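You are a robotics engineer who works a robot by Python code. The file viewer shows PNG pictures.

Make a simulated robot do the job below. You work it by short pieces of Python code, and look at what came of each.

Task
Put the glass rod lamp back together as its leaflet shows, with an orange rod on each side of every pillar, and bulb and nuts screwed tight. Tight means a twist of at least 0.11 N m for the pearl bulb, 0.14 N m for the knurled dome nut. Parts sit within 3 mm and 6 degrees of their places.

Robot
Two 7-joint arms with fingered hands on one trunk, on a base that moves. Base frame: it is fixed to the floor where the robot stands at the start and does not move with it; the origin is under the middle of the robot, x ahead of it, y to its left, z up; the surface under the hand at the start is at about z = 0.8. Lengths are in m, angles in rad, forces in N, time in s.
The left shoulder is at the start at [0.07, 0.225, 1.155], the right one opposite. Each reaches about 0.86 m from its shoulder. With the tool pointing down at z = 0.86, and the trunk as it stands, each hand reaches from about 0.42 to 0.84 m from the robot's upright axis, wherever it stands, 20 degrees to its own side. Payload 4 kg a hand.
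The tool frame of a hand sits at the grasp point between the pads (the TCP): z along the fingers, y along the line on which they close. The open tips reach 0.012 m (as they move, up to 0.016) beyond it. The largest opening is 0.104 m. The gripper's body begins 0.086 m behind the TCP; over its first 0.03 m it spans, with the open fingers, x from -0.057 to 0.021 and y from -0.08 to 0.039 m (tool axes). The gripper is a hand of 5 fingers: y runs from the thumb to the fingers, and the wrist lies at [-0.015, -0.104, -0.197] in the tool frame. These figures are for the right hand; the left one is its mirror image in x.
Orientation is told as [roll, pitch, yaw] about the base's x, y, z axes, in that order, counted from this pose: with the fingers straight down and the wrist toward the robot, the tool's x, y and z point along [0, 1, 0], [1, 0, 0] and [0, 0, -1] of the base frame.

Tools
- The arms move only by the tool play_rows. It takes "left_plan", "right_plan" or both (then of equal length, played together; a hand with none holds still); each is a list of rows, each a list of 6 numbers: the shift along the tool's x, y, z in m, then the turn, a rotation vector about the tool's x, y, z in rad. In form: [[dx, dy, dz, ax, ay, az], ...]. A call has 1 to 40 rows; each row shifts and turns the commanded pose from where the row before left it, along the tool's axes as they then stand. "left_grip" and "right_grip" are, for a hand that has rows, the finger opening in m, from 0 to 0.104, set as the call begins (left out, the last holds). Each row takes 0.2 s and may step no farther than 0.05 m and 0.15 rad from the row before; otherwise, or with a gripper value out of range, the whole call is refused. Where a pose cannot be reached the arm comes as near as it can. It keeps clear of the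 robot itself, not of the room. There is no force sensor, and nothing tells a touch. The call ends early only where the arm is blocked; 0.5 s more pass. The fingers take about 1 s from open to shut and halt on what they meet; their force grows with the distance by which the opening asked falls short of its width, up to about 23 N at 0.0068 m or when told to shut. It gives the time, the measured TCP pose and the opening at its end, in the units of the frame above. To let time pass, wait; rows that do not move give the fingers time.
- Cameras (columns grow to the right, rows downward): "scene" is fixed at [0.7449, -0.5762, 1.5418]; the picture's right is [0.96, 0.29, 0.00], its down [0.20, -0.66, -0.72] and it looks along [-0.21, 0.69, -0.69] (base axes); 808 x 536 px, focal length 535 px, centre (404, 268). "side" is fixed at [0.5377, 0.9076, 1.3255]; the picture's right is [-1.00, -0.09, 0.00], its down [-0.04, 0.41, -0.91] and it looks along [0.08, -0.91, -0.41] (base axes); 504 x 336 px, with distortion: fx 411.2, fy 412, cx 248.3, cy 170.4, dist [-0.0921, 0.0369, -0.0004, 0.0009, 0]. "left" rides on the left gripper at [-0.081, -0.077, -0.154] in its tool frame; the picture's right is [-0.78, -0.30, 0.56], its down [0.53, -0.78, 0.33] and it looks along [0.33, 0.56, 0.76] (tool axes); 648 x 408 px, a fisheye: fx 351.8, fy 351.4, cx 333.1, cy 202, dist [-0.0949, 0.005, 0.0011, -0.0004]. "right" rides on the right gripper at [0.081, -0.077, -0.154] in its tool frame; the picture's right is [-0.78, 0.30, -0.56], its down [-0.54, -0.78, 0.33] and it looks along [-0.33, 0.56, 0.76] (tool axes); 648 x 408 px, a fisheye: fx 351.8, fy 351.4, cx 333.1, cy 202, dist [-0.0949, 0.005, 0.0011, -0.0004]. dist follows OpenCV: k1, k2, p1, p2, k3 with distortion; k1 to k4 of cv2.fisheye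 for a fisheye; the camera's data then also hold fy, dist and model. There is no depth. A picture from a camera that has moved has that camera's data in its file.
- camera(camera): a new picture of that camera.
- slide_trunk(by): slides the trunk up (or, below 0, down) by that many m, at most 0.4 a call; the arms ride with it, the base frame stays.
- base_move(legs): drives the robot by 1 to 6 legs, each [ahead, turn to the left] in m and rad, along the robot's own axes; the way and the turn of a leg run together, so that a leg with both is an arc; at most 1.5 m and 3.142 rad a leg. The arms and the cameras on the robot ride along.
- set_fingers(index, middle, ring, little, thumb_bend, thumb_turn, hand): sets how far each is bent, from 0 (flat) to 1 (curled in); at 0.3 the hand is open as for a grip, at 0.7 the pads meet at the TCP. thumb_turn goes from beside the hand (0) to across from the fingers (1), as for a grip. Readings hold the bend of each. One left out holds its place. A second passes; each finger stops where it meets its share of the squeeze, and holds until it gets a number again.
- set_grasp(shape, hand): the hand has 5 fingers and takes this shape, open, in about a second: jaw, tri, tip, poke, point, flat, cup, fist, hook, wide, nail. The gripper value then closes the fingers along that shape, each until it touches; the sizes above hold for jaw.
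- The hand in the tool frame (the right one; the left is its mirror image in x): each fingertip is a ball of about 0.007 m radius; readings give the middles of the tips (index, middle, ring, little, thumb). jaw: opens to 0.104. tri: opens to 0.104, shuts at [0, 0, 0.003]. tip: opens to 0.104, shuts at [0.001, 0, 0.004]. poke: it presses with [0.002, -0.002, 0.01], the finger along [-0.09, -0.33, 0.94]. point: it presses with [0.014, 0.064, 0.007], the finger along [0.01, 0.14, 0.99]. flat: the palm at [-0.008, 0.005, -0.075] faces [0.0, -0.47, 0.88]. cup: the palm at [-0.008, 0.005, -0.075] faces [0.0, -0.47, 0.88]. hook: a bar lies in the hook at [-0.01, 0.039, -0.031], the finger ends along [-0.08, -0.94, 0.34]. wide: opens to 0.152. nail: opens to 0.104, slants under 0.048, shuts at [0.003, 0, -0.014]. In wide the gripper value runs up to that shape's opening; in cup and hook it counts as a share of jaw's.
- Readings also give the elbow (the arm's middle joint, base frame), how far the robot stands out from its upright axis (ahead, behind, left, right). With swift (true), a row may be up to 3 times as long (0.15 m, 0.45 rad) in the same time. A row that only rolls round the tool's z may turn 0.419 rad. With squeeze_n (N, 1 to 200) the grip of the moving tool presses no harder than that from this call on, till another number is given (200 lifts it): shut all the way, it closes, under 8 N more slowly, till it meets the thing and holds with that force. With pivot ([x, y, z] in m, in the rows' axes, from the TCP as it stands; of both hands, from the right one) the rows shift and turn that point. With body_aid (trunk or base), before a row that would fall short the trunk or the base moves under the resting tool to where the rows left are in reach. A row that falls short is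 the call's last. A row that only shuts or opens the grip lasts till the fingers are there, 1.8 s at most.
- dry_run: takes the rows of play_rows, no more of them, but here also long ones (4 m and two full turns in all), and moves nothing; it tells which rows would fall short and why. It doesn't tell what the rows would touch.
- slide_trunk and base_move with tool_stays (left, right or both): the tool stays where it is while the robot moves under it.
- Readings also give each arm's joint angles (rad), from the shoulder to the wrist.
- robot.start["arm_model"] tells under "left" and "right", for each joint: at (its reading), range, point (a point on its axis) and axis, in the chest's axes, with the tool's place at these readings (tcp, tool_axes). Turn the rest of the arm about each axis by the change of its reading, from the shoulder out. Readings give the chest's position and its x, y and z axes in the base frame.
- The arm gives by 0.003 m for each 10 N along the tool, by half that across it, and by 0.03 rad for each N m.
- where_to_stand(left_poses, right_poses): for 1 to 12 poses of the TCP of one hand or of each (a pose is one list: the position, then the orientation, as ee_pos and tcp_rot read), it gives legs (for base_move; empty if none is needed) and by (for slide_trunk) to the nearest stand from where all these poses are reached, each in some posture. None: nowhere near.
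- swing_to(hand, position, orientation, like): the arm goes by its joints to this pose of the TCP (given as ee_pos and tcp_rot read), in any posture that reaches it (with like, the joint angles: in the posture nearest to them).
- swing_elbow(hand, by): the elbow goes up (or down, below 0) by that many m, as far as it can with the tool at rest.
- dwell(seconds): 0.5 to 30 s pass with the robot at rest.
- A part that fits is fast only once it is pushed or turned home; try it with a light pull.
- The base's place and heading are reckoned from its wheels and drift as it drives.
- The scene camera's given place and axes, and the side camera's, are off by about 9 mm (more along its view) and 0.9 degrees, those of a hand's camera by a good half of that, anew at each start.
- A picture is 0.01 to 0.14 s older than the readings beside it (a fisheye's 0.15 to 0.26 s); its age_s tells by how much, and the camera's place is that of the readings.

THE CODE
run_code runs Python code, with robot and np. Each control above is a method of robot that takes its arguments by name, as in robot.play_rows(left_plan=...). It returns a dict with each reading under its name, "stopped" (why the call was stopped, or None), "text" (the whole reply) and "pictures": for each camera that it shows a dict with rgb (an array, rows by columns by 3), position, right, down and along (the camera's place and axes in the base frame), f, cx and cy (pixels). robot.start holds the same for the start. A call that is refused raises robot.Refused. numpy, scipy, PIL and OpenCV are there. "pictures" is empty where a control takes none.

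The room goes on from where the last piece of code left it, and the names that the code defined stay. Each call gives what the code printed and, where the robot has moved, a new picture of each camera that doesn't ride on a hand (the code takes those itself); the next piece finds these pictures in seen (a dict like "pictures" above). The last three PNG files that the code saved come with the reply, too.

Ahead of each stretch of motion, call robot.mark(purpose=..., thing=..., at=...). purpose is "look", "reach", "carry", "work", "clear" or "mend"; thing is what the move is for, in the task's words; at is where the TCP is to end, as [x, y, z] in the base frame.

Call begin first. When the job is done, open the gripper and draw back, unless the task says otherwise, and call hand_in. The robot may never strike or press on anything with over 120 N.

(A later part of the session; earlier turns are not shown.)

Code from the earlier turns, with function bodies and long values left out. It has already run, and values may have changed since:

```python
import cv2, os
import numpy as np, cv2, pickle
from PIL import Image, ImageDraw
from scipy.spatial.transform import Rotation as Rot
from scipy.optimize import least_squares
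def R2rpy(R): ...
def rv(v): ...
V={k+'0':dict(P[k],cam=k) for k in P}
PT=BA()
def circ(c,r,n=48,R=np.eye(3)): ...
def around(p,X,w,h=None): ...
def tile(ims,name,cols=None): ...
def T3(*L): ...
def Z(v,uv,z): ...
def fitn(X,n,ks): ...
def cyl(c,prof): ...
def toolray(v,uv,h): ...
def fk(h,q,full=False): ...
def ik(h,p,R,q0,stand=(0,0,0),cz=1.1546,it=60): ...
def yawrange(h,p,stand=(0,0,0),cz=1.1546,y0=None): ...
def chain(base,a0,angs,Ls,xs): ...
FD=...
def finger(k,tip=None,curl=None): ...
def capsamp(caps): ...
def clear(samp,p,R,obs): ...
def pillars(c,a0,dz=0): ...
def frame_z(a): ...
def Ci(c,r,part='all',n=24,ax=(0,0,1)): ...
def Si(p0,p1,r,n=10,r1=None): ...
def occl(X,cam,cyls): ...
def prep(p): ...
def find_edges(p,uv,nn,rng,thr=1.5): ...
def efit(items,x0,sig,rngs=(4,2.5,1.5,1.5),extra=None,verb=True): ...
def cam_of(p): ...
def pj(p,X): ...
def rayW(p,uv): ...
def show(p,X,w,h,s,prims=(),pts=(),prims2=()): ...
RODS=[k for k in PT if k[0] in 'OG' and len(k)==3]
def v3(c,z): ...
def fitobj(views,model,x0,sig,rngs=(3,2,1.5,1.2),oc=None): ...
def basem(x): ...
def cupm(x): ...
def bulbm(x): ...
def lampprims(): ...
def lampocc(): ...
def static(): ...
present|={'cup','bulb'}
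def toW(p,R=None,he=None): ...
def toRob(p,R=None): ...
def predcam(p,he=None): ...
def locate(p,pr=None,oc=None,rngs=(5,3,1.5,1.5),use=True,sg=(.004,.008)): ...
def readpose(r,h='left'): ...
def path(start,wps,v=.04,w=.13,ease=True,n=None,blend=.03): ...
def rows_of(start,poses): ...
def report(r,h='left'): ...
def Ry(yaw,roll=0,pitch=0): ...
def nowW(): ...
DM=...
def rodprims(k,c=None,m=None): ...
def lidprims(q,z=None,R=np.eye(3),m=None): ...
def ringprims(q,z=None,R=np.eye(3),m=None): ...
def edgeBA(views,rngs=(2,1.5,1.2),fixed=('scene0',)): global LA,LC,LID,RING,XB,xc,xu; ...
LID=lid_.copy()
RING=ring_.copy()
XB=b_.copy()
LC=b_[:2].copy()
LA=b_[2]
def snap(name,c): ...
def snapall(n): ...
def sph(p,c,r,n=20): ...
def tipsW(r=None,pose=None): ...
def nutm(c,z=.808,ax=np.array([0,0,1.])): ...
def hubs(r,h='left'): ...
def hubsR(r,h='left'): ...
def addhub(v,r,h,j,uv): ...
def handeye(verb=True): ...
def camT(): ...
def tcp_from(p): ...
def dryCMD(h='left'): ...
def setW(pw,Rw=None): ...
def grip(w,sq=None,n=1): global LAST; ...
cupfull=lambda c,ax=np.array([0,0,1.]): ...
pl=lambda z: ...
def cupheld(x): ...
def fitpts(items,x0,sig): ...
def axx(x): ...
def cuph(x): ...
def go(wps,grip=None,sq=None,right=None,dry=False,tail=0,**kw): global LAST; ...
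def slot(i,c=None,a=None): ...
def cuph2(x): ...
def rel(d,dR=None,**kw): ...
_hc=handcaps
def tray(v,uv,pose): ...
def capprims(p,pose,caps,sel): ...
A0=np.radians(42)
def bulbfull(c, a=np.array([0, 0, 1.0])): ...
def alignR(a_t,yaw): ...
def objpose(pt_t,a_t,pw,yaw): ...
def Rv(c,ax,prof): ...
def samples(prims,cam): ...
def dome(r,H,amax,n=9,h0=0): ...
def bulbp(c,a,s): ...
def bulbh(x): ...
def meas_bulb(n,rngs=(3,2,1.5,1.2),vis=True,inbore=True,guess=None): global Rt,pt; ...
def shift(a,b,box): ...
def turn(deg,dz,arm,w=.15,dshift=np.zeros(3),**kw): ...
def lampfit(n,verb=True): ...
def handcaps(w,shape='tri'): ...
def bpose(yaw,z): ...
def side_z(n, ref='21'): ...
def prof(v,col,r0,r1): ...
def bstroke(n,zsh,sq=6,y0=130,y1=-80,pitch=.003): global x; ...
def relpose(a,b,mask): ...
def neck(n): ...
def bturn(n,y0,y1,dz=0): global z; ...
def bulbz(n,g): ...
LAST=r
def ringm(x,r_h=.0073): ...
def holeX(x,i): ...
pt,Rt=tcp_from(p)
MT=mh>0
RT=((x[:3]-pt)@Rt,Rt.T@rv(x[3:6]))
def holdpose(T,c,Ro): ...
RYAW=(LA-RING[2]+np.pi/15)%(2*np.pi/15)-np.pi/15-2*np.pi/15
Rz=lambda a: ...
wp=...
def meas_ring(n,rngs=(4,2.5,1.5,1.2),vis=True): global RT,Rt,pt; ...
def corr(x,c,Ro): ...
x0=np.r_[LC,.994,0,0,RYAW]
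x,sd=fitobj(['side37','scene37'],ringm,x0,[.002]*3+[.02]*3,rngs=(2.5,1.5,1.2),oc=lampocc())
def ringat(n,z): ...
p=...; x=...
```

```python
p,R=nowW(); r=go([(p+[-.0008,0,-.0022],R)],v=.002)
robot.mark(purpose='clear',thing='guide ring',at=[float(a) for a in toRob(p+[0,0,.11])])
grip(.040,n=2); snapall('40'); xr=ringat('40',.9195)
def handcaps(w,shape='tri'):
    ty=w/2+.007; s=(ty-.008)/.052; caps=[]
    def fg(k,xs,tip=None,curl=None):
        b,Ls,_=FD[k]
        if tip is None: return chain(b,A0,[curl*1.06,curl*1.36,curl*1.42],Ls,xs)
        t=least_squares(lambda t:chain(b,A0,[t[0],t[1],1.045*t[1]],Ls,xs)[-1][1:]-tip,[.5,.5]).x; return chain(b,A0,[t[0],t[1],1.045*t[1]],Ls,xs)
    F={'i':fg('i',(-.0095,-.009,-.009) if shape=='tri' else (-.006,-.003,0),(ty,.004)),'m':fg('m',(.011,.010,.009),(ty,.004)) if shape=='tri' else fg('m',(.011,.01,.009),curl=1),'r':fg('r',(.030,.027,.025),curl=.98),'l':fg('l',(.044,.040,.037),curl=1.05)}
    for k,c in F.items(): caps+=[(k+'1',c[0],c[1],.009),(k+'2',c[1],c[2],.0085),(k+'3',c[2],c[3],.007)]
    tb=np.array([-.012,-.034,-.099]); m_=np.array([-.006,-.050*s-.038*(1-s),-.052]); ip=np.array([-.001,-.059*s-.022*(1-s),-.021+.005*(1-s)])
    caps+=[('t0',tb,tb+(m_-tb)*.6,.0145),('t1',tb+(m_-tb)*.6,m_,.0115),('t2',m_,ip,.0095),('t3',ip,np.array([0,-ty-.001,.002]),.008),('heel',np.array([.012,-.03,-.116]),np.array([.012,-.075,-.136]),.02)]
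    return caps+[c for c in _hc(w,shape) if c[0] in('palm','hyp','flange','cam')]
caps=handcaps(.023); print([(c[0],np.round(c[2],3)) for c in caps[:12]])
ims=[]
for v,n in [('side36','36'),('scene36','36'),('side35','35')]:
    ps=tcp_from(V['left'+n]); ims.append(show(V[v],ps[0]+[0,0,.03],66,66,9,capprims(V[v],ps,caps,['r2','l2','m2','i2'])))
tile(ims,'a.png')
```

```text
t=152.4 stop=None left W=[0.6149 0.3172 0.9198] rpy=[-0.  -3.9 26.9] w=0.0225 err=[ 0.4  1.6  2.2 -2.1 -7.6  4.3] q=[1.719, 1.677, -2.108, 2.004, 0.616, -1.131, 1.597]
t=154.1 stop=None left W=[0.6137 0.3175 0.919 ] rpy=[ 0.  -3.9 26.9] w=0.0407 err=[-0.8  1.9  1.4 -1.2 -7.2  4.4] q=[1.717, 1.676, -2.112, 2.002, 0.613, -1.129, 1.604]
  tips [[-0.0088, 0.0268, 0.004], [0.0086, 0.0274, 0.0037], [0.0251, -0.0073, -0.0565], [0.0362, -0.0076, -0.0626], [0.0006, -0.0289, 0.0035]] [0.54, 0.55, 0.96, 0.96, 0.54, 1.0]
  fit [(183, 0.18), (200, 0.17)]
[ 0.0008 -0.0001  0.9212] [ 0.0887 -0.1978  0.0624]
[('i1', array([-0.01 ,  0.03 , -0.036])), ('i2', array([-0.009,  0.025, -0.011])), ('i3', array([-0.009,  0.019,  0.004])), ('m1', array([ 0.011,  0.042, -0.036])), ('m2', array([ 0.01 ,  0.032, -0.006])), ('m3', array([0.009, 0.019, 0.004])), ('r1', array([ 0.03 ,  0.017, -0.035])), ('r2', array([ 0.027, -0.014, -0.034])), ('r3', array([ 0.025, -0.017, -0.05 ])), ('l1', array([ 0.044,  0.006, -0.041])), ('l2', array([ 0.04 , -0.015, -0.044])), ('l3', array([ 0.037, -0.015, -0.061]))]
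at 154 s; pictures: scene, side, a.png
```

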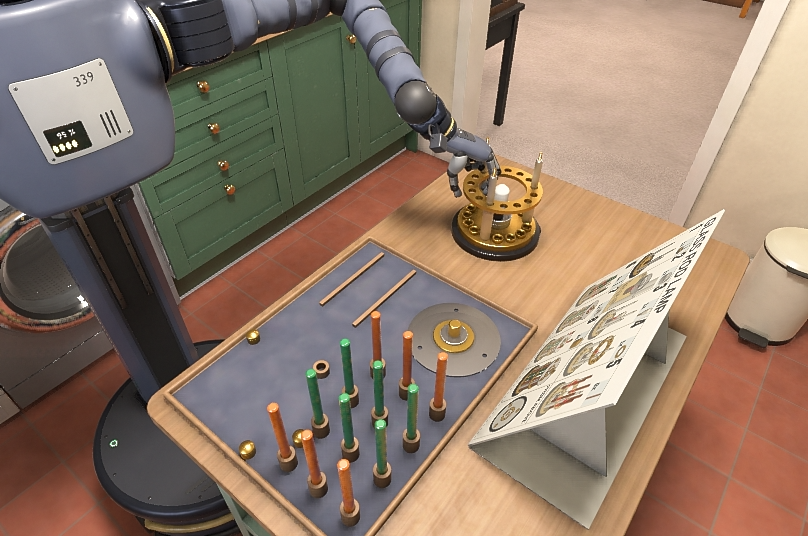

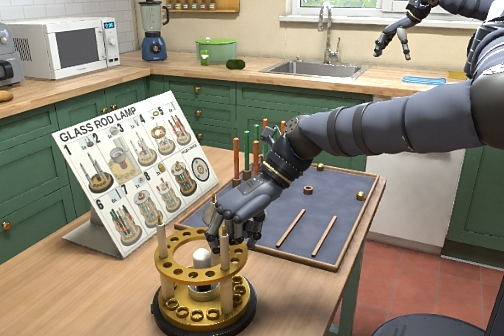

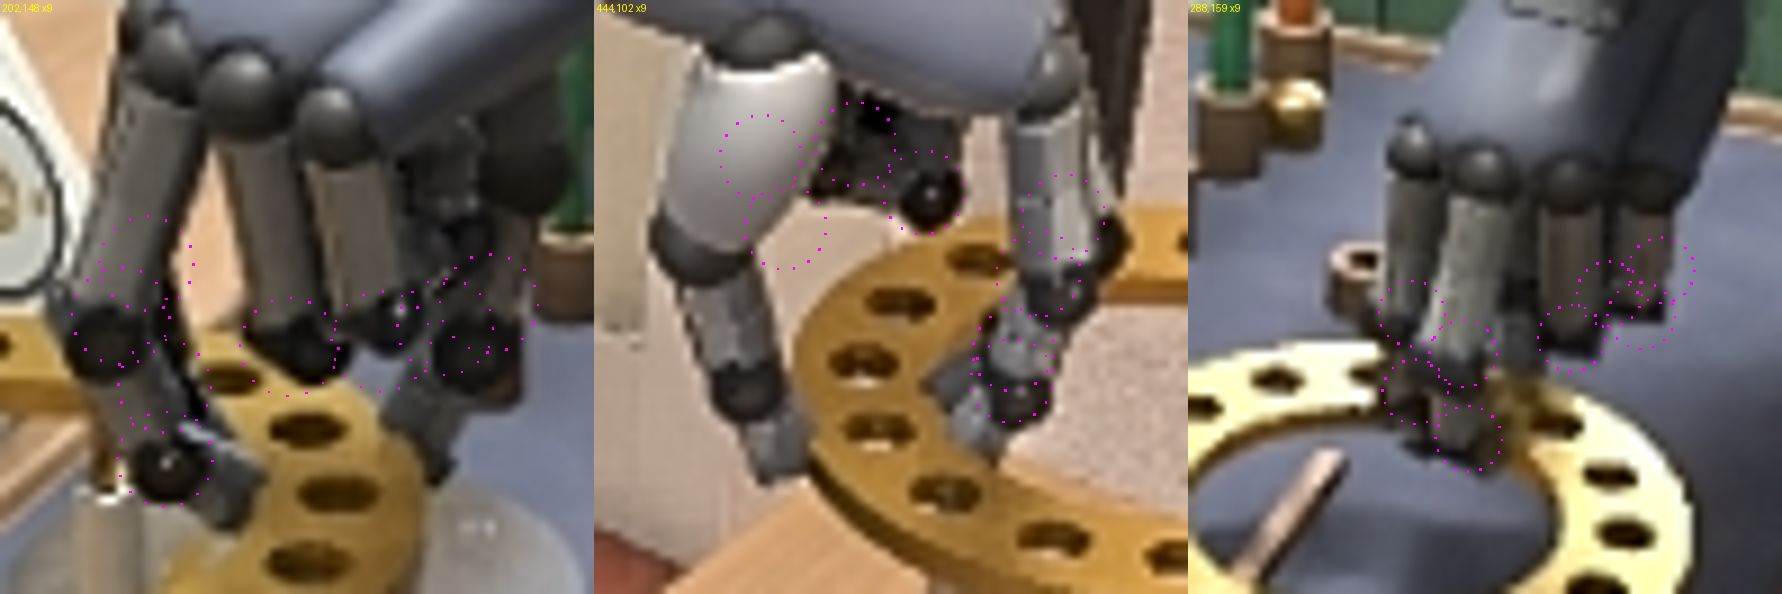

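```python
ZT=.978
sps=[capsamp(handcaps(w,'tri')) for w in (.008,.024)]
def slotobs(placed): return pillars(LC,LA)+[(f'r{i}',*slot(i),.0066,.983) for i in placed]
placed=[]
for i in [4,6,9,11,14,1,3,2,7,8,12,13]:
    o=slotobs(placed); az=np.degrees(LA)+24*i
    print(i,round(az),' '.join(f"{y}:{int(1000*min(clear(sp,v3(slot(i),ZT)+Ry(y)@[0,.001,0],Ry(y),o) for sp in sps)[0])}" for y in range(-90,121,15)))
    placed.append(i)
```

```text
4 -7 -90:-10 -75:-7 -60:-2 -45:2 -30:2 -15:2 0:2 15:2 30:1 45:-2 60:-7 75:-13 90:-7 105:-8 120:-11
6 41 -90:-10 -75:-10 -60:-4 -45:-10 -30:-8 -15:-3 0:0 15:4 30:8 45:11 60:8 75:3 90:-1 105:-7 120:-9
9 113 -90:0 -75:2 -60:6 -45:10 -30:9 -15:5 0:0 15:-5 30:-10 45:-7 60:-2 75:2 90:2 105:2 120:2
11 161 -90:0 -75:4 -60:2 -45:2 -30:2 -15:3 0:0 15:-4 30:-10 45:-10 60:-4 75:-10 90:-8 105:-3 120:0
14 233 -90:1 -75:-2 -60:-7 -45:-13 -30:-7 -15:-8 0:-11 15:-5 30:0 45:2 60:6 75:10 90:9 105:5 120:0
1 -79 -90:8 -75:11 -60:8 -45:3 -30:-1 -15:-7 0:-9 15:-6 30:0 45:4 60:2 75:2 90:2 105:3 120:0
3 -31 -90:-5 -75:0 -60:5 -45:9 -30:10 -15:6 0:3 15:0 30:-5 45:-11 60:-9 75:-5 90:-11 105:-7 120:-2
2 -55 -90:1 -75:5 -60:9 -45:8 -30:4 -15:0 0:-4 15:-9 30:-12 45:-6 60:-9 75:-10 90:-4 105:0 120:3
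7 65 -90:-1 -75:-6 -60:-12 -45:-8 -30:-7 -15:-12 0:-6 15:-1 30:1 45:5 60:9 75:10 90:6 105:1 120:-4
8 89 -90:4 -75:0 -60:-3 -45:-9 -30:-12 -15:-6 0:-9 15:-10 30:-5 45:0 60:3 75:7 90:10 105:6 120:3
12 185 -90:-8 -75:-4 -60:1 -45:6 -30:9 -15:9 0:6 15:2 30:-1 45:-6 60:-12 75:-8 90:-7 105:-12 120:-6
13 209 -90:-6 -75:-11 -60:-9 -45:-5 -30:-11 -15:-7 0:-2 15:1 30:4 45:0 60:-3 75:-9 90:-12 105:-6 120:-9
at 154 s; pictures: none, as the robot has not moved
```

```python
XR=xr.copy(); present.add('ringon'); placed={}
def ringonprims(): return ringm(XR,.0074)
def lampocc2(): return lampocc()+[(*slot(i),.0075,.83,.984) for i in placed]+[(*LC,.0165,.87,.92)]
def ringhide(X,cam):
    d=cam-X; t=(XR[2]-.004-X[:,2])/d[:,2]; Q=X+t[:,None]*d; r_=np.hypot(*(Q[:,:2]-LC).T); return (X[:,2]<XR[2]-.006)&(t>0)&(r_>.044)&(r_<.085)
_occl=occl
def occl(X,cam,cyls):
    m=_occl(X,cam,cyls)
    if 'ringon' in present: m|=ringhide(X,cam)
    if 'lidon' in present:
        d=cam-X; t=(.985-X[:,2])/d[:,2]; Q=X+t[:,None]*d; m|=(X[:,2]<.98)&(t>0)&(np.hypot(*(Q[:,:2]-LC).T)<.085)
    return m
def lampall():
    pr=[q for q in lampprims() if not (q[0]=='c' and q[2]<.02) and not (q[0]=='s' and abs(q[3]-XB[10])<1e-6)]+ringonprims()
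    for i in placed: pr+=[Si(v3(slot(i),.925),v3(slot(i),.98),.0065,5)]
    return pr
def trayprims():
    pr=[]; oc=[]
    for k in RODS:
        if k in present: pr+=rodprims(k); oc.append((*PT[k][:2],.0075,.81,.958))
        else: pr+=[Ci(v3(PT[k],DM['hb']),DM['hr'],'near',6),Ci(v3(PT[k],.8345),DM['hr'],'far',6)]
    if 'lid' in present: pr+=lidprims(LID)
    return pr,oc
mh=np.zeros((408,648),np.uint8); cv2.fillPoly(mh,[np.array([[0,250],[80,235],[130,175],[205,135],[240,138],[300,160],[350,215],[372,270],[372,335],[265,385],[190,335],[140,408],[0,408]])],1); MH=mh>0
BIAS={'tray':np.zeros(3),'lamp':np.array([-.001,.0015,.001])}
NEST=np.array([0,-.001,0]); cnt=[40]
def nx(): cnt[0]+=1; return str(cnt[0])
def mk(purpose,thing,at): robot.mark(purpose=purpose,thing=thing,at=[round(float(a),4) for a in toRob(at)])
def rname(k): return 'orange rod' if k[0]=='O' else 'green rod'
def to_rod(k,yaw,up=.05):
    p,R=nowW(); y0=np.degrees(R2rpy(R)[2]); Rg=Ry(yaw); g=v3(PT[k],.953)-Rg@NEST-BIAS['tray']; mk('reach',rname(k),g)
    a=v3(p,max(p[2]+up,1.03)); mid=(a+g)/2; mid[2]=1.045; mid[0]=max(mid[0],.57)
    go([(p+[0,0,min(up,.025)],R,.02),(a,R),(mid,Ry((y0+yaw)/2)),(g+[0,0,.05],Rg),(g+[0,0,.02],Rg,.025),(g,Rg,.014)],grip=None,v=.045,w=.14,tail=1)
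    return check_rod(k)
def check_rod(k,vis=False):
    n=nx(); snapall(n); p=V['left'+n]; p['mask']=MH; pr,oc=trayprims(); locate(p,pr,oc,rngs=(4,2.5,1.5,1.2),sg=(.002,.002),use=False); pt,Rt=tcp_from(p)
    d=(v3(PT[k],pt[2])-pt)@Rt; BIAS['tray']=(pt+toW(readpose(LAST)[0]))/2-nowW()[0]; print(k,'rod in tool',np.round(1000*d[:2],1),'TCP z',round(pt[2],4),'bias',np.round(1000*BIAS['tray'],1))
    if vis: show(p,(380,220),400,330,2.5,pr,prims2=[sph(p,t,.007) for t in tipsW(pose=(pt,Rt))[[0,1,4]]]).save('a.png')
    return d
p,R=nowW(); Rg=Ry(-42); g=v3(PT['O00'],.953)-Rg@NEST; mk('reach','orange rod',g)
go([(p+[0,0,.03],R,.02),(p+[0,0,.115],R),([.57,.12,1.045],Ry(-8)),(g+[0,0,.05],Rg),(g+[0,0,.02],Rg,.025),(g,Rg,.014)],grip=.034,v=.045,w=.14,tail=1)
d=check_rod('O00',True); xr=ringat(str(cnt[0]),.921); XR=xr.copy()
```

```text
t=157.9 stop=None left W=[ 0.5519 -0.09    0.9546] rpy=[  0.1   0.  -41.8] w=0.0339 err=[-0.1  1.8  1.6  2.  -0.6  3.9] q=[1.656, 0.869, -1.937, 1.991, 0.888, -0.913, 1.143]
  fit [(257, 0.2)]
O00 rod in tool [0.4 0.4] TCP z 0.9571 bias [-0.7  1.2  2.8]
  fit [(194, 0.14), (205, 0.17)]
[ 0.0008 -0.0001  0.9212] [ 0.0634 -0.152   0.066 ]
at 158 s; pictures: scene, side, a.png
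```

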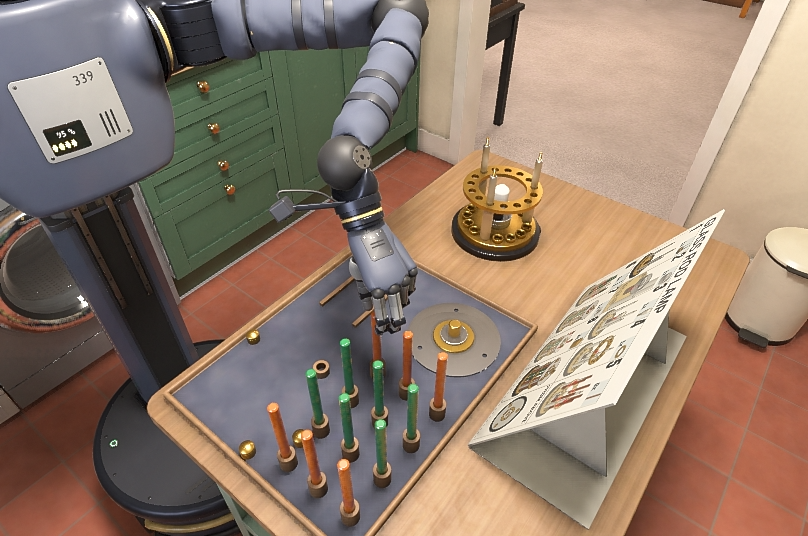

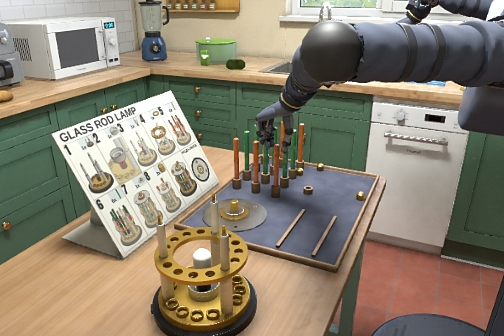

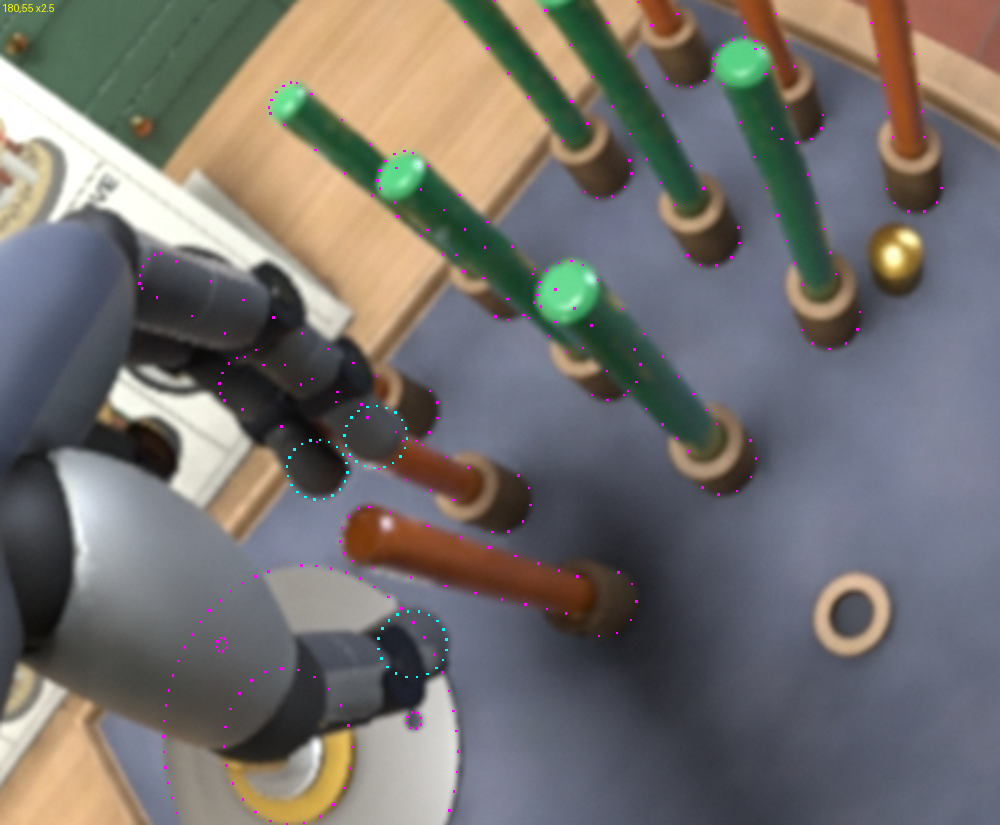

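```python
p,R=nowW(); go([(p+[0,0,-.003],R)],v=.003)
grip(0,8); present.discard('O00')
mk('carry','orange rod',v3(slot(9),ZT))
p,R=nowW(); go([(p+[0,0,.05],R)],v=.015,tail=1); n=nx(); snapall(n)
p=V['left'+n]; mk_=MH.astype(np.uint8).copy(); cv2.line(mk_,(330,270),(425,295),1,40); MR=mk_>0; p['mask']=MR
pr,oc=trayprims(); locate(p,pr,oc,rngs=(4,2.5,1.5,1.2),sg=(.002,.002),use=False); pt,Rt=tcp_from(p)
RL=.150
def rodh(x,lo=.022):
    a=axx(x); c=x[:3]; L_=x[5] if len(x)>5 else RL
    return [Si(c-lo*a,c-(L_-.004)*a,.0064,22),Ci(c-(L_-.0006)*a,.006,'near',7,a),Ci(c-.0006*a,.006,'far',7,a)]
V['tmp']=dict(p,mask=None)
x,sd=fitobj(['tmp','scene'+n,'side'+n],rodh,[*(pt+Rt@[0,-.001,-.004]),0,0,.150],[.002]*3+[.03]*2+[.002],rngs=(5,3,2,1.5)); print(x,sd,(x[:3]-pt)@Rt,axx(x)@Rt)
tile([show(V['tmp'],(370,275),160,110,5,rodh(x)),show(V['scene'+n],x[:3]-[0,0,.075],50,110,6,rodh(x)),show(V['side'+n],x[:3]-[0,0,.075],40,80,8,rodh(x))],'a.png')
```

```text
t=158.4 stop=None left W=[ 0.5533 -0.0921  0.9521] rpy=[  0.1   0.  -41.8] w=0.0339 err=[ 1.3 -0.3  2.1  2.  -0.6  3.9] q=[1.648, 0.867, -1.939, 1.988, 0.878, -0.909, 1.147]
t=160.1 stop=None left W=[ 0.5532 -0.092   0.9522] rpy=[  0.1   0.  -41.8] w=0.0057 err=[ 1.2 -0.2  2.2  2.  -0.6  3.9] q=[1.649, 0.867, -1.939, 1.988, 0.878, -0.909, 1.147]
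  tips [[-0.0095, 0.0103, 0.0035], [0.0095, 0.0073, 0.0033], [0.0249, -0.0073, -0.0564], [0.0355, -0.008, -0.0631], [-0.001, -0.0131, 0.0028]] [0.68, 0.7, 0.96, 0.97, 0.66, 1.0]
t=161.7 stop=None left W=[ 0.5509 -0.0892  1.0023] rpy=[  0.1   0.  -41.8] w=0.0055 err=[-1.1  2.6  2.3  2.  -0.6  3.9] q=[1.78, 0.888, -1.922, 2.026, 1.033, -0.967, 1.08]
  fit [(296, 0.2)]
  fit [(52, 0.35), (54, 0.22), (58, 0.23)]
[ 0.5492 -0.0901  1.0077  0.0013  0.0098  0.1494] [0.0002 0.0001 0.0003 0.0022 0.0015 0.0006] [ 0.0001  0.0006 -0.0067] [ 0.0094 -0.0065 -0.9999]
at 162 s; pictures: scene, side
```

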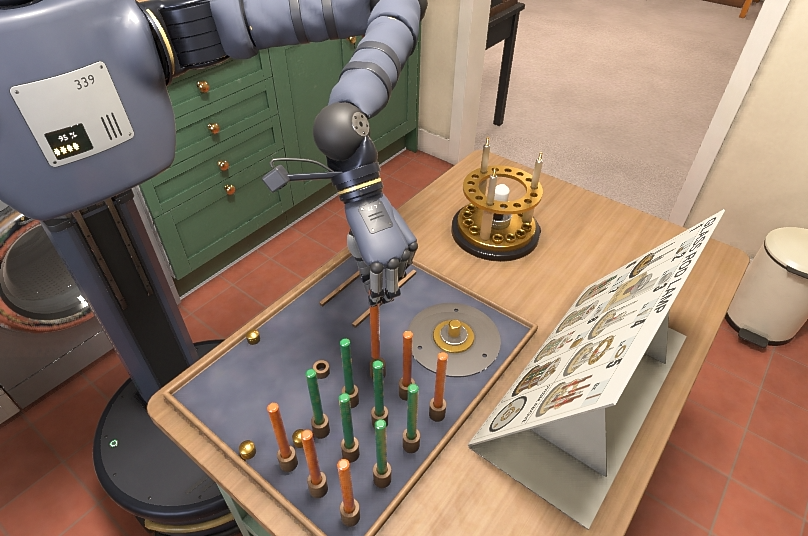

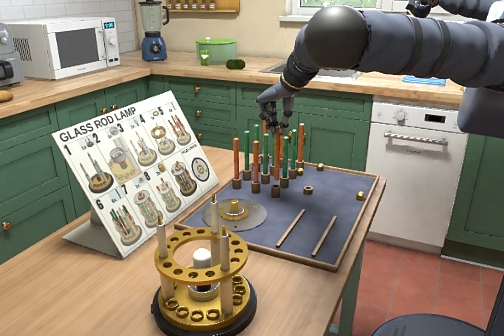

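```python
RL=.1495; ROD=((x[:3]-pt)@Rt,axx(x)@Rt)
def rodpose(i,zb,yaw): 
    p,R=objpose(ROD[0]-RL*ROD[1],ROD[1],v3(slot(i),zb),yaw); return p-BIAS['lamp'],R
def carry_rod(i,yaw,first=()):
    p,R=nowW(); y0=np.degrees(R2rpy(R)[2]); top=rodpose(i,1.016,yaw); u=LC-p[:2]; u/=np.linalg.norm(u)
    e=v3(LC-.125*u,top[0][2]); fr=1-.125/np.linalg.norm(LC-p[:2])
    go(list(first)+[(e,Ry(y0+(yaw-y0)*fr*.9)),top,(*rodpose(i,.96,yaw),.035),(*rodpose(i,.930,yaw),.016)],v=.045,w=.14,tail=1)
def meas_rod(i,rngs=(5,3,2,1.5),vis=False,ext=True,zmin=None):
    global pt,Rt,ROD
    n=nx(); snapall(n); p=V['left'+n]; p['mask']=MR
    locate(p,lampall(),lampocc2(),rngs=(5,3,2,1.5,1.2),sg=(.002,.002),use=False); pt,Rt=tcp_from(p)
    V['tmp']=dict(p,mask=None); a=Rt@ROD[1]; oc=lampocc2()
    x,sd=fitobj(['tmp']+(['scene'+n,'side'+n] if ext else []),rodh,[*(pt+Rt@ROD[0]),a[0]/a[2],a[1]/a[2]],[.001]*3+[.015]*2,rngs=rngs,oc=oc)
    ROD=((x[:3]-pt)@Rt,axx(x)@Rt); b=x[:3]-RL*axx(x)
    print('top-slot',np.round(1000*(x[:2]-slot(i)),1),'bottom-slot',np.round(1000*(b[:2]-slot(i)),1),'zb',round(b[2],4),'in tool',np.round(1000*ROD[0],1),np.round(np.degrees(ROD[1][:2]),2),'bias',np.round(1000*(pt-nowW()[0]),1))
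    if vis: tile([show(V['tmp'],(410,260),260,200,3,rodh(x),prims2=lampall()),show(V['scene'+n],b+[0,0,.04],50,100,6,rodh(x)),show(V['side'+n],b+[0,0,.04],50,100,6,rodh(x))],f'r{cnt[0]%2}.png')
    return x,b
carry_rod(9,-42); x,b=meas_rod(9,vis=True)
```

```text
t=166.0 stop=None left W=[0.642  0.4022 1.075 ] rpy=[  0.7   0.  -41.9] w=0.0052 err=[-3.   1.8  3.2 -1.9 -5.8  0.9] q=[2.04, 1.765, -1.785, 1.386, 1.82, -1.274, -0.674]
  fit [(251, 0.26)]
  fit [(49, 0.33), (56, 0.2), (56, 0.23)]
top-slot [-3.7 -0.8] bottom-slot [-3.9 -1.4] zb 0.9311 in tool [-0.4  0.2 -7.7] [ 1.04 -0.13] bias [-4.1  0.8  1.1]
at 166 s; pictures: scene, side
```

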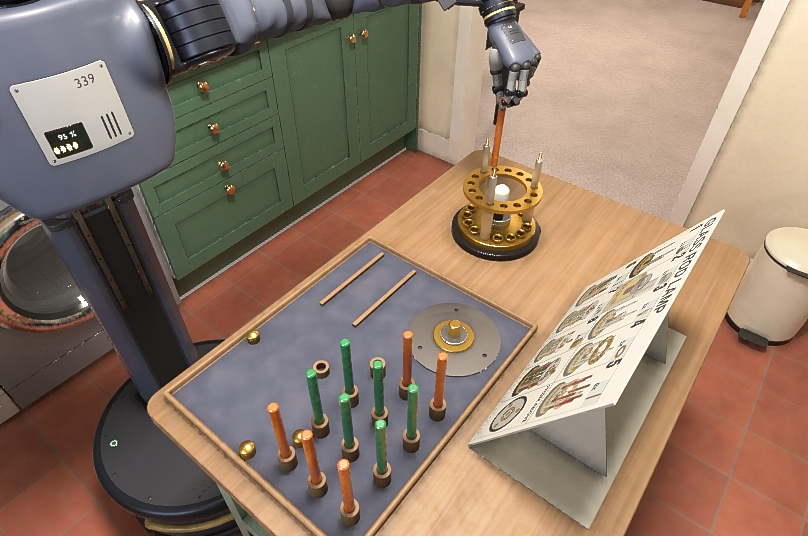

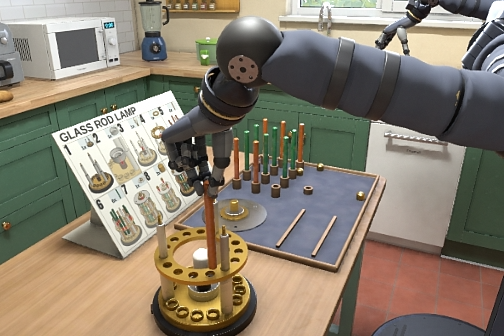

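```python
print(os.getcwd(), [(f,os.path.getmtime(f)) for f in os.listdir('.') if f.endswith('png')][-12:])
```

```text
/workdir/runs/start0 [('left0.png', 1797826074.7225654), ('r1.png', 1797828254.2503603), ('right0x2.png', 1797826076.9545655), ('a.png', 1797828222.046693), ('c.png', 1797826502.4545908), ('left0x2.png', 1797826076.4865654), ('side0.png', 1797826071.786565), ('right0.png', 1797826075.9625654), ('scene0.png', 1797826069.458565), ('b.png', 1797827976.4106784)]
at 166 s; pictures: none, as the robot has not moved
```

View /workdir/runs/start0/r1.png

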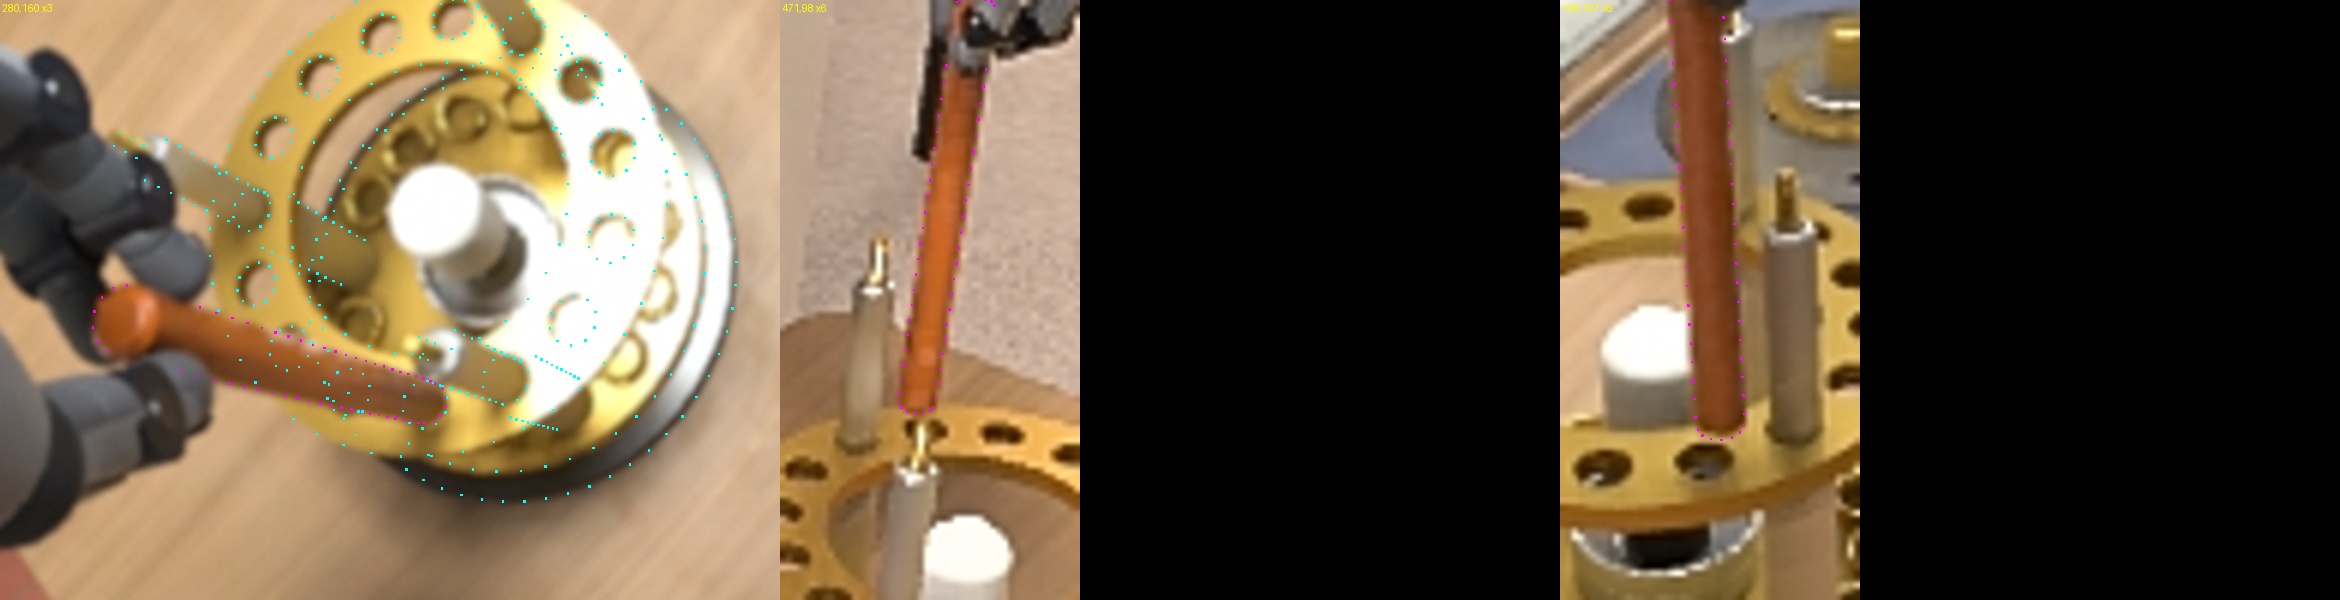

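```python
def tile(ims,name,cols=None):
    cols=cols or len(ims); rows=[ims[i:i+cols] for i in range(0,len(ims),cols)]
    o=Image.new('RGB',(max(sum(i.width for i in r_) for r_ in rows),sum(max(i.height for i in r_) for r_ in rows))); y=0
    for r_ in rows:
        x_=0
        for i in r_: o.paste(i,(x_,y)); x_+=i.width
        y+=max(i.height for i in r_)
    if o.width>1900: o=o.resize((1900,int(o.height*1900/o.width)))
    o.save(name)
def rodcorr(x,tgt,zb,gain=1.0):
    p,R=nowW(); a=axx(x); v=np.cross(a,[0,0,1.])*gain; dR=rv(v); b=x[:3]-RL*a
    return v3(tgt,zb)+dR@(pt-b)+(p-pt),dR@R
def hole(i): return slot(i)+(XR[:2]-LC)*.6
go([(*rodcorr(x,hole(9),.926),.004),(*rodcorr(x,hole(9),.912),.006),(*rodcorr(x,hole(9),.846),.016)],tail=1)
x,b=meas_rod(9,vis=True)
```

```text
t=168.3 stop=None left W=[0.6472 0.4012 0.9891] rpy=[  0.7   0.  -41.9] w=0.0052 err=[-2.1  0.1  2.3 -6.3 -4.7  0.9] q=[1.937, 1.765, -1.974, 1.367, 1.946, -1.018, -0.796]
  fit [(222, 0.23)]
  fit [(22, 0.31), (27, 0.21), (47, 0.22)]
top-slot [ 1.6 -2. ] bottom-slot [ 0.2 -0.5] zb 0.8514 in tool [-0.2  1.2 -6.4] [0.73 0.7 ] bias [-3.9 -0.7  7.7]
at 168 s; pictures: scene, side, r0.png
```

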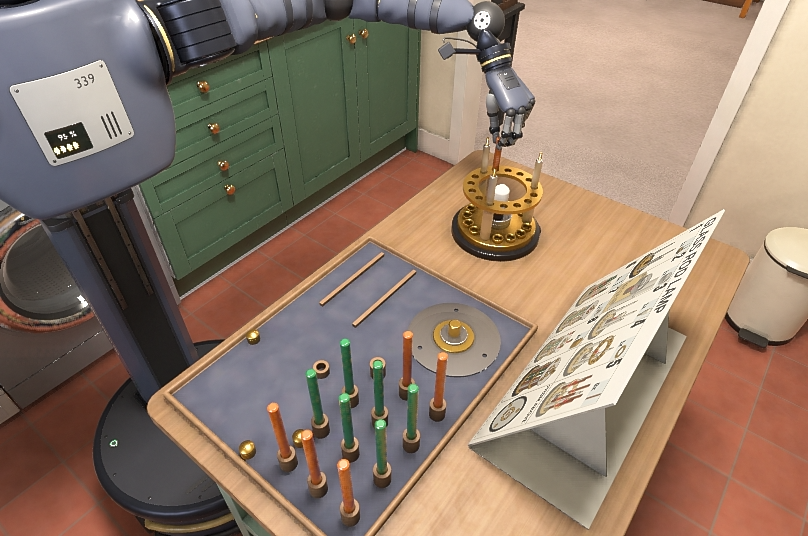

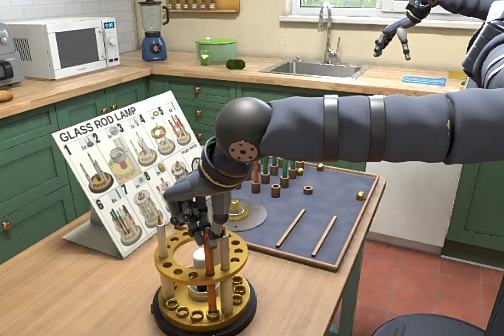

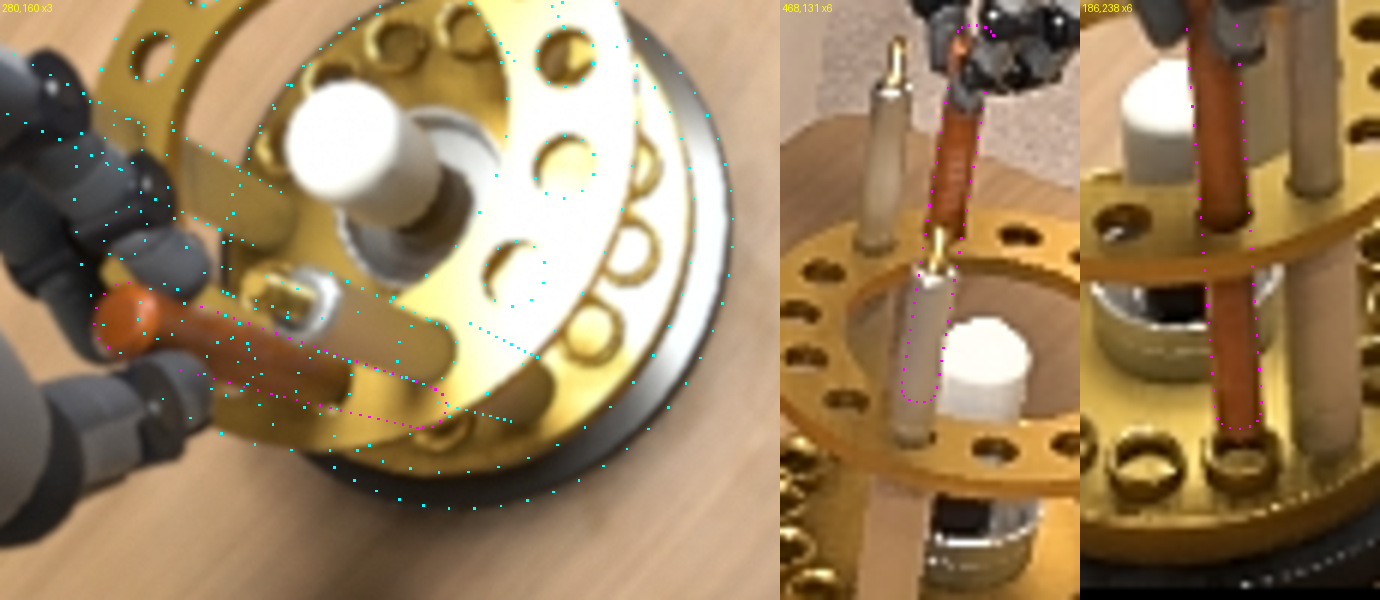

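```python
nb=str(cnt[0]); p,R=nowW(); go([(p+[-.0003,.0004,-.0125],R)],v=.004,tail=1); n=nx(); snapall(n)
print('slip in hand (px)',shift(V['left'+nb],V['left'+n],(308,252,335,282)))
tile([show(V['left'+n],(380,260),200,160,3),show(V['side'+n],v3(slot(9),.90),60,100,6),show(V['scene'+n],v3(slot(9),.92),60,100,6)],'a.png')
```

```text
t=169.8 stop=None left W=[0.6472 0.4019 0.9765] rpy=[  0.7   0.  -41.9] w=0.0052 err=[-1.8  0.4  2.2 -6.3 -4.7  0.9] q=[1.923, 1.759, -2.005, 1.36, 1.972, -0.977, -0.819]
slip in hand (px) (array([ 0.25, -0.22]), 0.954)
at 170 s; pictures: scene, side, a.png
```

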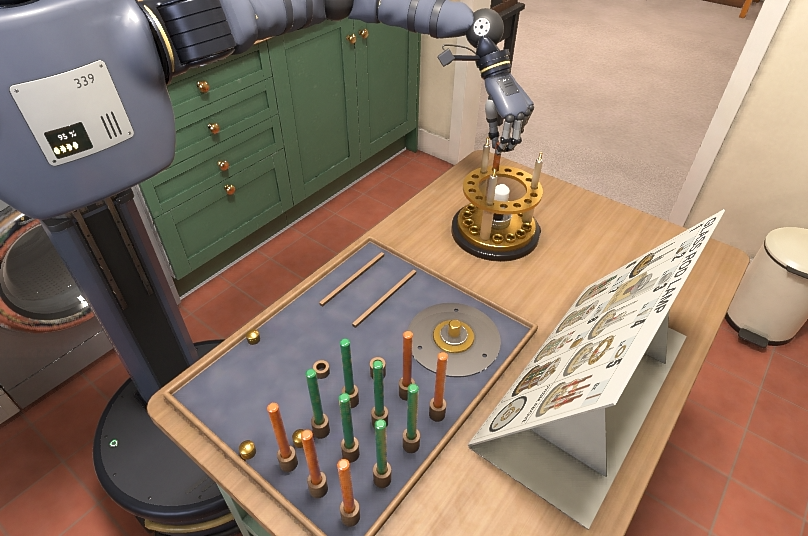

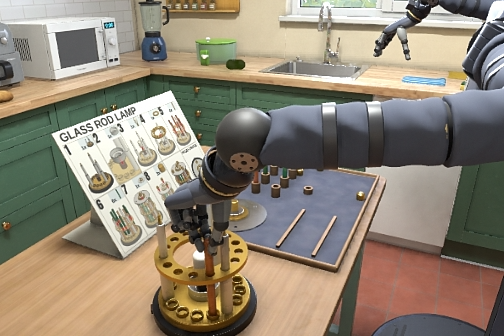

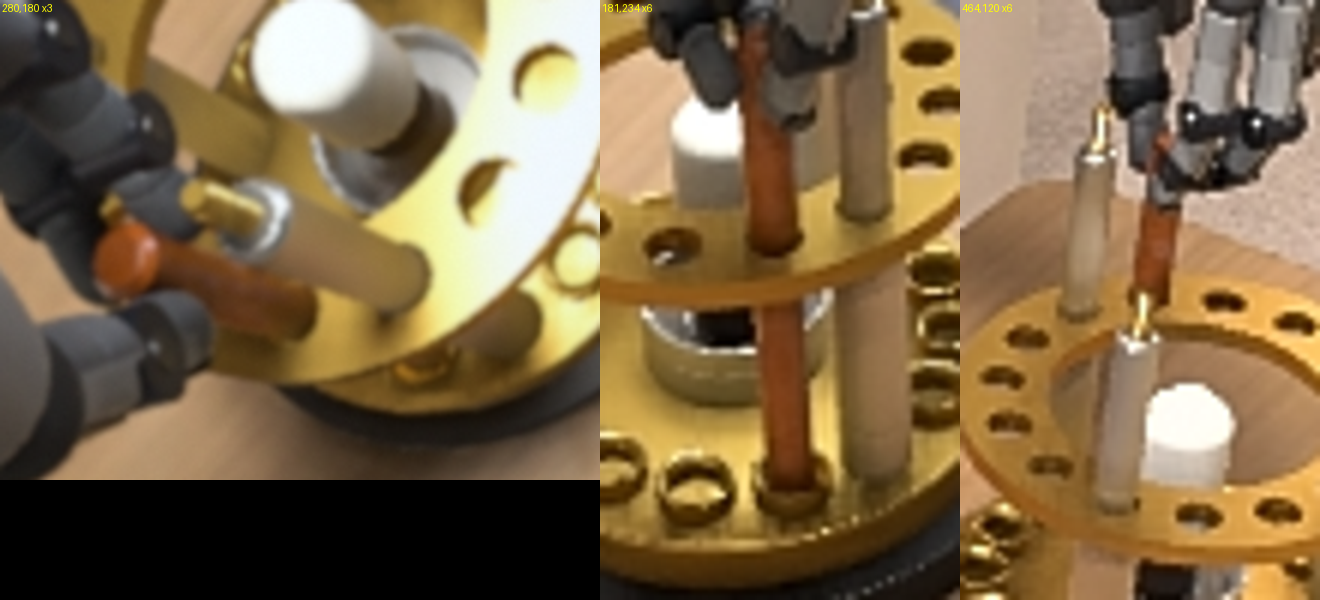

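```python
def locate_lamp(p,rngs=(5,3,2,1.5,1.2)):
    c0,Rc=predcam(p); oc=lampocc2(); c=XR[:3]; R=rv(XR[3:]); ax=R[:,2]; a0=RING[2]
    H=[c+R@[.064*np.cos(a0+k*2*np.pi/15),.064*np.sin(a0+k*2*np.pi/15),0] for k in range(15)]
    used=[slot(i) for i in list(placed)+[0,5,10]]; H=[h for h in H if min(np.linalg.norm(h[:2]-u) for u in used)>.005]
    def fn(x):
        pr=[Ci(c,.0803+x[6],'far',24,ax),Ci(c,.0803+x[7],'near',24,ax),Ci(c,.0482+x[8],'all',32,ax)]+[Ci(h,.0075+x[9],'all',12,ax) for h in H]
        for i in (0,5,10): pr+=[Si(v3(slot(i),.926),v3(slot(i),.979),.0067+x[10],8),Si(v3(slot(i),.987),v3(slot(i),.998),.0025,3)]
        pr+=[Ci(v3(LC,.803),.0944+x[11],'near',24),Ci(v3(LC,.8182),.082+x[12],'near',16)]
        return c0+x[:3],rv(x[3:6])@Rc,pr
    x,sd=efit([(p,fn,oc)],np.zeros(13),[.0008]*3+[.0008]*3+[.0004]*5+[.0015]*2,rngs,verb=False); p['W']=fn(x)[:2]; p['cov']=LASTCOV[:6,:6].copy(); return x
for n_ in (42+1,44,45):
    p=V['left%d'%n_]; p['mask']=MR; print(np.round(1000*locate_lamp(p),1),tcp_from(p)[0])
def meas_rod(i,rngs=(6,4,2.5,1.5),vis=False):
    global pt,Rt,ROD
    n=nx(); snapall(n); p=V['left'+n]; p['mask']=MR
    dx=locate_lamp(p); pt,Rt=tcp_from(p)
    V['tmp']=dict(p,mask=None); a=Rt@ROD[1]; oc=lampocc2()
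    x,sd=fitobj(['tmp','scene'+n,'side'+n],rodh,[*(pt+Rt@ROD[0]),a[0]/a[2],a[1]/a[2]],[.001]*3+[.015]*2,rngs=rngs,oc=oc)
    ROD=((x[:3]-pt)@Rt,axx(x)@Rt); b=x[:3]-RL*axx(x)
    print('cam corr',np.round(1000*dx[:6],1),'top-slot',np.round(1000*(x[:2]-slot(i)),1),'bottom-slot',np.round(1000*(b[:2]-slot(i)),1),'zb',round(b[2],4),'in tool',np.round(1000*ROD[0],1),np.round(np.degrees(ROD[1][:2]),2),'bias',np.round(1000*(pt-nowW()[0]),1))
    if vis: tile([show(V['tmp'],(400,260),220,160,3,rodh(x),prims2=ringonprims()),show(V['scene'+n],b+[0,0,.04],50,80,6,rodh(x)),show(V['side'+n],b+[0,0,.04],50,80,6,rodh(x))],'h.png')
    return x,b
def release_rod(i,k):
    mk('clear',rname(k),v3(slot(i),1.03)); grip(.030); placed[i]=k
def fetch(k,i,yaw,ypick,lane=None):
    global ROD
    d=to_rod(k,ypick); p=V['left%d'%cnt[0]]; pt,Rt=tcp_from(p); zt=nowW()[0][2]+BIAS['tray'][2]
    e=Rt@np.r_[d[:2]-[0,0.0],0]; e[2]=.953-zt
    if abs(d[0])>.002 or abs(d[1])>.0025 or abs(e[2])>.0025:
        print('  correcting',e); p0,R=nowW(); go([(p0+e,R)],v=.003); zt+=e[2]
    r=grip(0,8); assert .003<r['left_gripper_width']<.012; present.discard(k)
    ROD=(np.array([0,.0003,zt-.9585]),np.array([.005,0,-1.])); mk('carry',rname(k),v3(slot(i),ZT))
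    p0,R=nowW(); first=[(p0+[0,0,.04],R,.02)]+([(p0+[0,0,.168],R)] if lane is None else [(p0+np.array(lane),R)])
    carry_rod(i,yaw,first); return meas_rod(i,vis=True)
TB=(308,252,335,282)
def insert(i,x):
    n0=str(cnt[0]); go([(*rodcorr(x,hole(i),.9265),.004),(*rodcorr(x,hole(i),.909),.007)],tail=1); n1=nx(); snapall(n1)
    s=shift(V['left'+n0],V['left'+n1],TB); print('slip at ring',s)
    tile([show(V['left'+n1],(400,260),220,160,3),show(V['scene'+n1],v3(slot(i),.94),50,80,6),show(V['side'+n1],v3(slot(i),.94),50,80,6)],'i.png')
    assert s is not None and np.abs(s[0]).max()<1.5
    p=V['left'+n1]; p['mask']=MR; locate_lamp(p); p1,R1=tcp_from(p); top=p1+R1@ROD[0]; e=hole(i)*.5+slot(i)*.5-top[:2]; print('top-slot',np.round(-1000*e,1),'zb',round(top[2]-RL,4))
    zb=(top[2]-RL+.909)/2; p0,R=nowW(); e=np.clip(e,-.0015,.0015)*.7
    go([(p0+np.r_[e,.848-zb],R,.016),(p0+np.r_[e,.8336-zb],R,.005)],tail=1); n2=nx(); snapall(n2)
    s=shift(V['left'+n0],V['left'+n2],TB); print('slip at cup',s)
    tile([show(V['left'+n2],(380,260),200,160,3),show(V['scene'+n2],v3(slot(i),.905),60,96,5),show(V['side'+n2],v3(slot(i),.905),70,120,4)],'i.png')
    return s
BIAS['lamp']=np.array([-.003,.001,.002]); BIAS['tray']=np.array([-.0005,.001,.002])
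release_rod(9,'O00')
x,b=fetch('O01',4,-10,-20,lane=[0,.03,.075])
```

```text
[-0.6  1.   0.4  0.7 -0.3  0.3 -0.2  0.1  0.2 -0.  -0.1  0.4  1.1] [0.641  0.4017 1.0735]
[-1.3 -0.7  4.2 -0.7 -0.8 -0.  -0.4 -0.2  0.4 -0.   0.1 -0.4  0. ] [0.6457 0.4005 0.9939]
[-0.7 -0.6 -1.1 -0.   0.3  0.3 -0.3 -0.1  0.5  0.1  0.1 -0.2  0.2] [0.6454 0.4012 0.976 ]
t=171.5 stop=None left W=[0.6473 0.4019 0.9763] rpy=[  0.7   0.  -41.9] w=0.0298 err=[-1.7  0.4  2.  -6.3 -4.7  0.9] q=[1.923, 1.759, -2.007, 1.358, 1.974, -0.977, -0.819]
  tips [[-0.0086, 0.0214, 0.0043], [0.009, 0.0225, 0.0043], [0.0243, -0.0061, -0.0565], [0.0369, -0.0063, -0.0624], [0.0006, -0.0232, 0.0035]] [0.59, 0.59, 0.95, 0.97, 0.59, 1.0]
t=175.5 stop=None left W=[ 0.6087 -0.1127  0.9515] rpy=[ -0.2  -0.  -19.9] w=0.0299 err=[-0.2  1.3  0.5 -3.9  1.4  1. ] q=[1.644, 0.703, -1.913, 1.778, 0.89, -1.096, 1.443]
  fit [(270, 0.25)]
O01 rod in tool [0.2 0.1] TCP z 0.9557 bias [-0.9  1.2  2.6]
t=177.2 stop=None left W=[ 0.6087 -0.1124  0.9515] rpy=[ -0.2  -0.  -19.9] w=0.006 err=[-0.2  1.6  0.5 -3.9  1.4  1. ] q=[1.644, 0.703, -1.913, 1.78, 0.89, -1.094, 1.443]
  tips [[-0.0083, 0.0104, 0.0039], [0.009, 0.0103, 0.0021], [0.0253, -0.0072, -0.0596], [0.0349, -0.0075, -0.0659], [-0.0005, -0.01, 0.0036]] [0.66, 0.68, 0.98, 0.99, 0.68, 1.0]
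t=181.5 stop=None left W=[0.7336 0.3355 1.0753] rpy=[ 0.3 -0.1 -9.9] w=0.0056 err=[-2.6  1.1  2.7  0.4 -2.2  1.4] q=[1.827, 1.524, -1.707, 1.408, 1.44, -1.054, 0.192]
  fit [(28, 0.73), (54, 0.26), (40, 0.24)]
cam corr [ 0.3  0.1  1.6  0.3 -0.   0.1] top-slot [1.8 2.4] bottom-slot [-0.8  1.6] zb 0.9314 in tool [ 2.1  1.6 -3.9] [0.8  1.22] bias [-2.8  1.6  4.3]
at 181 s; pictures: scene, side, h.png
```

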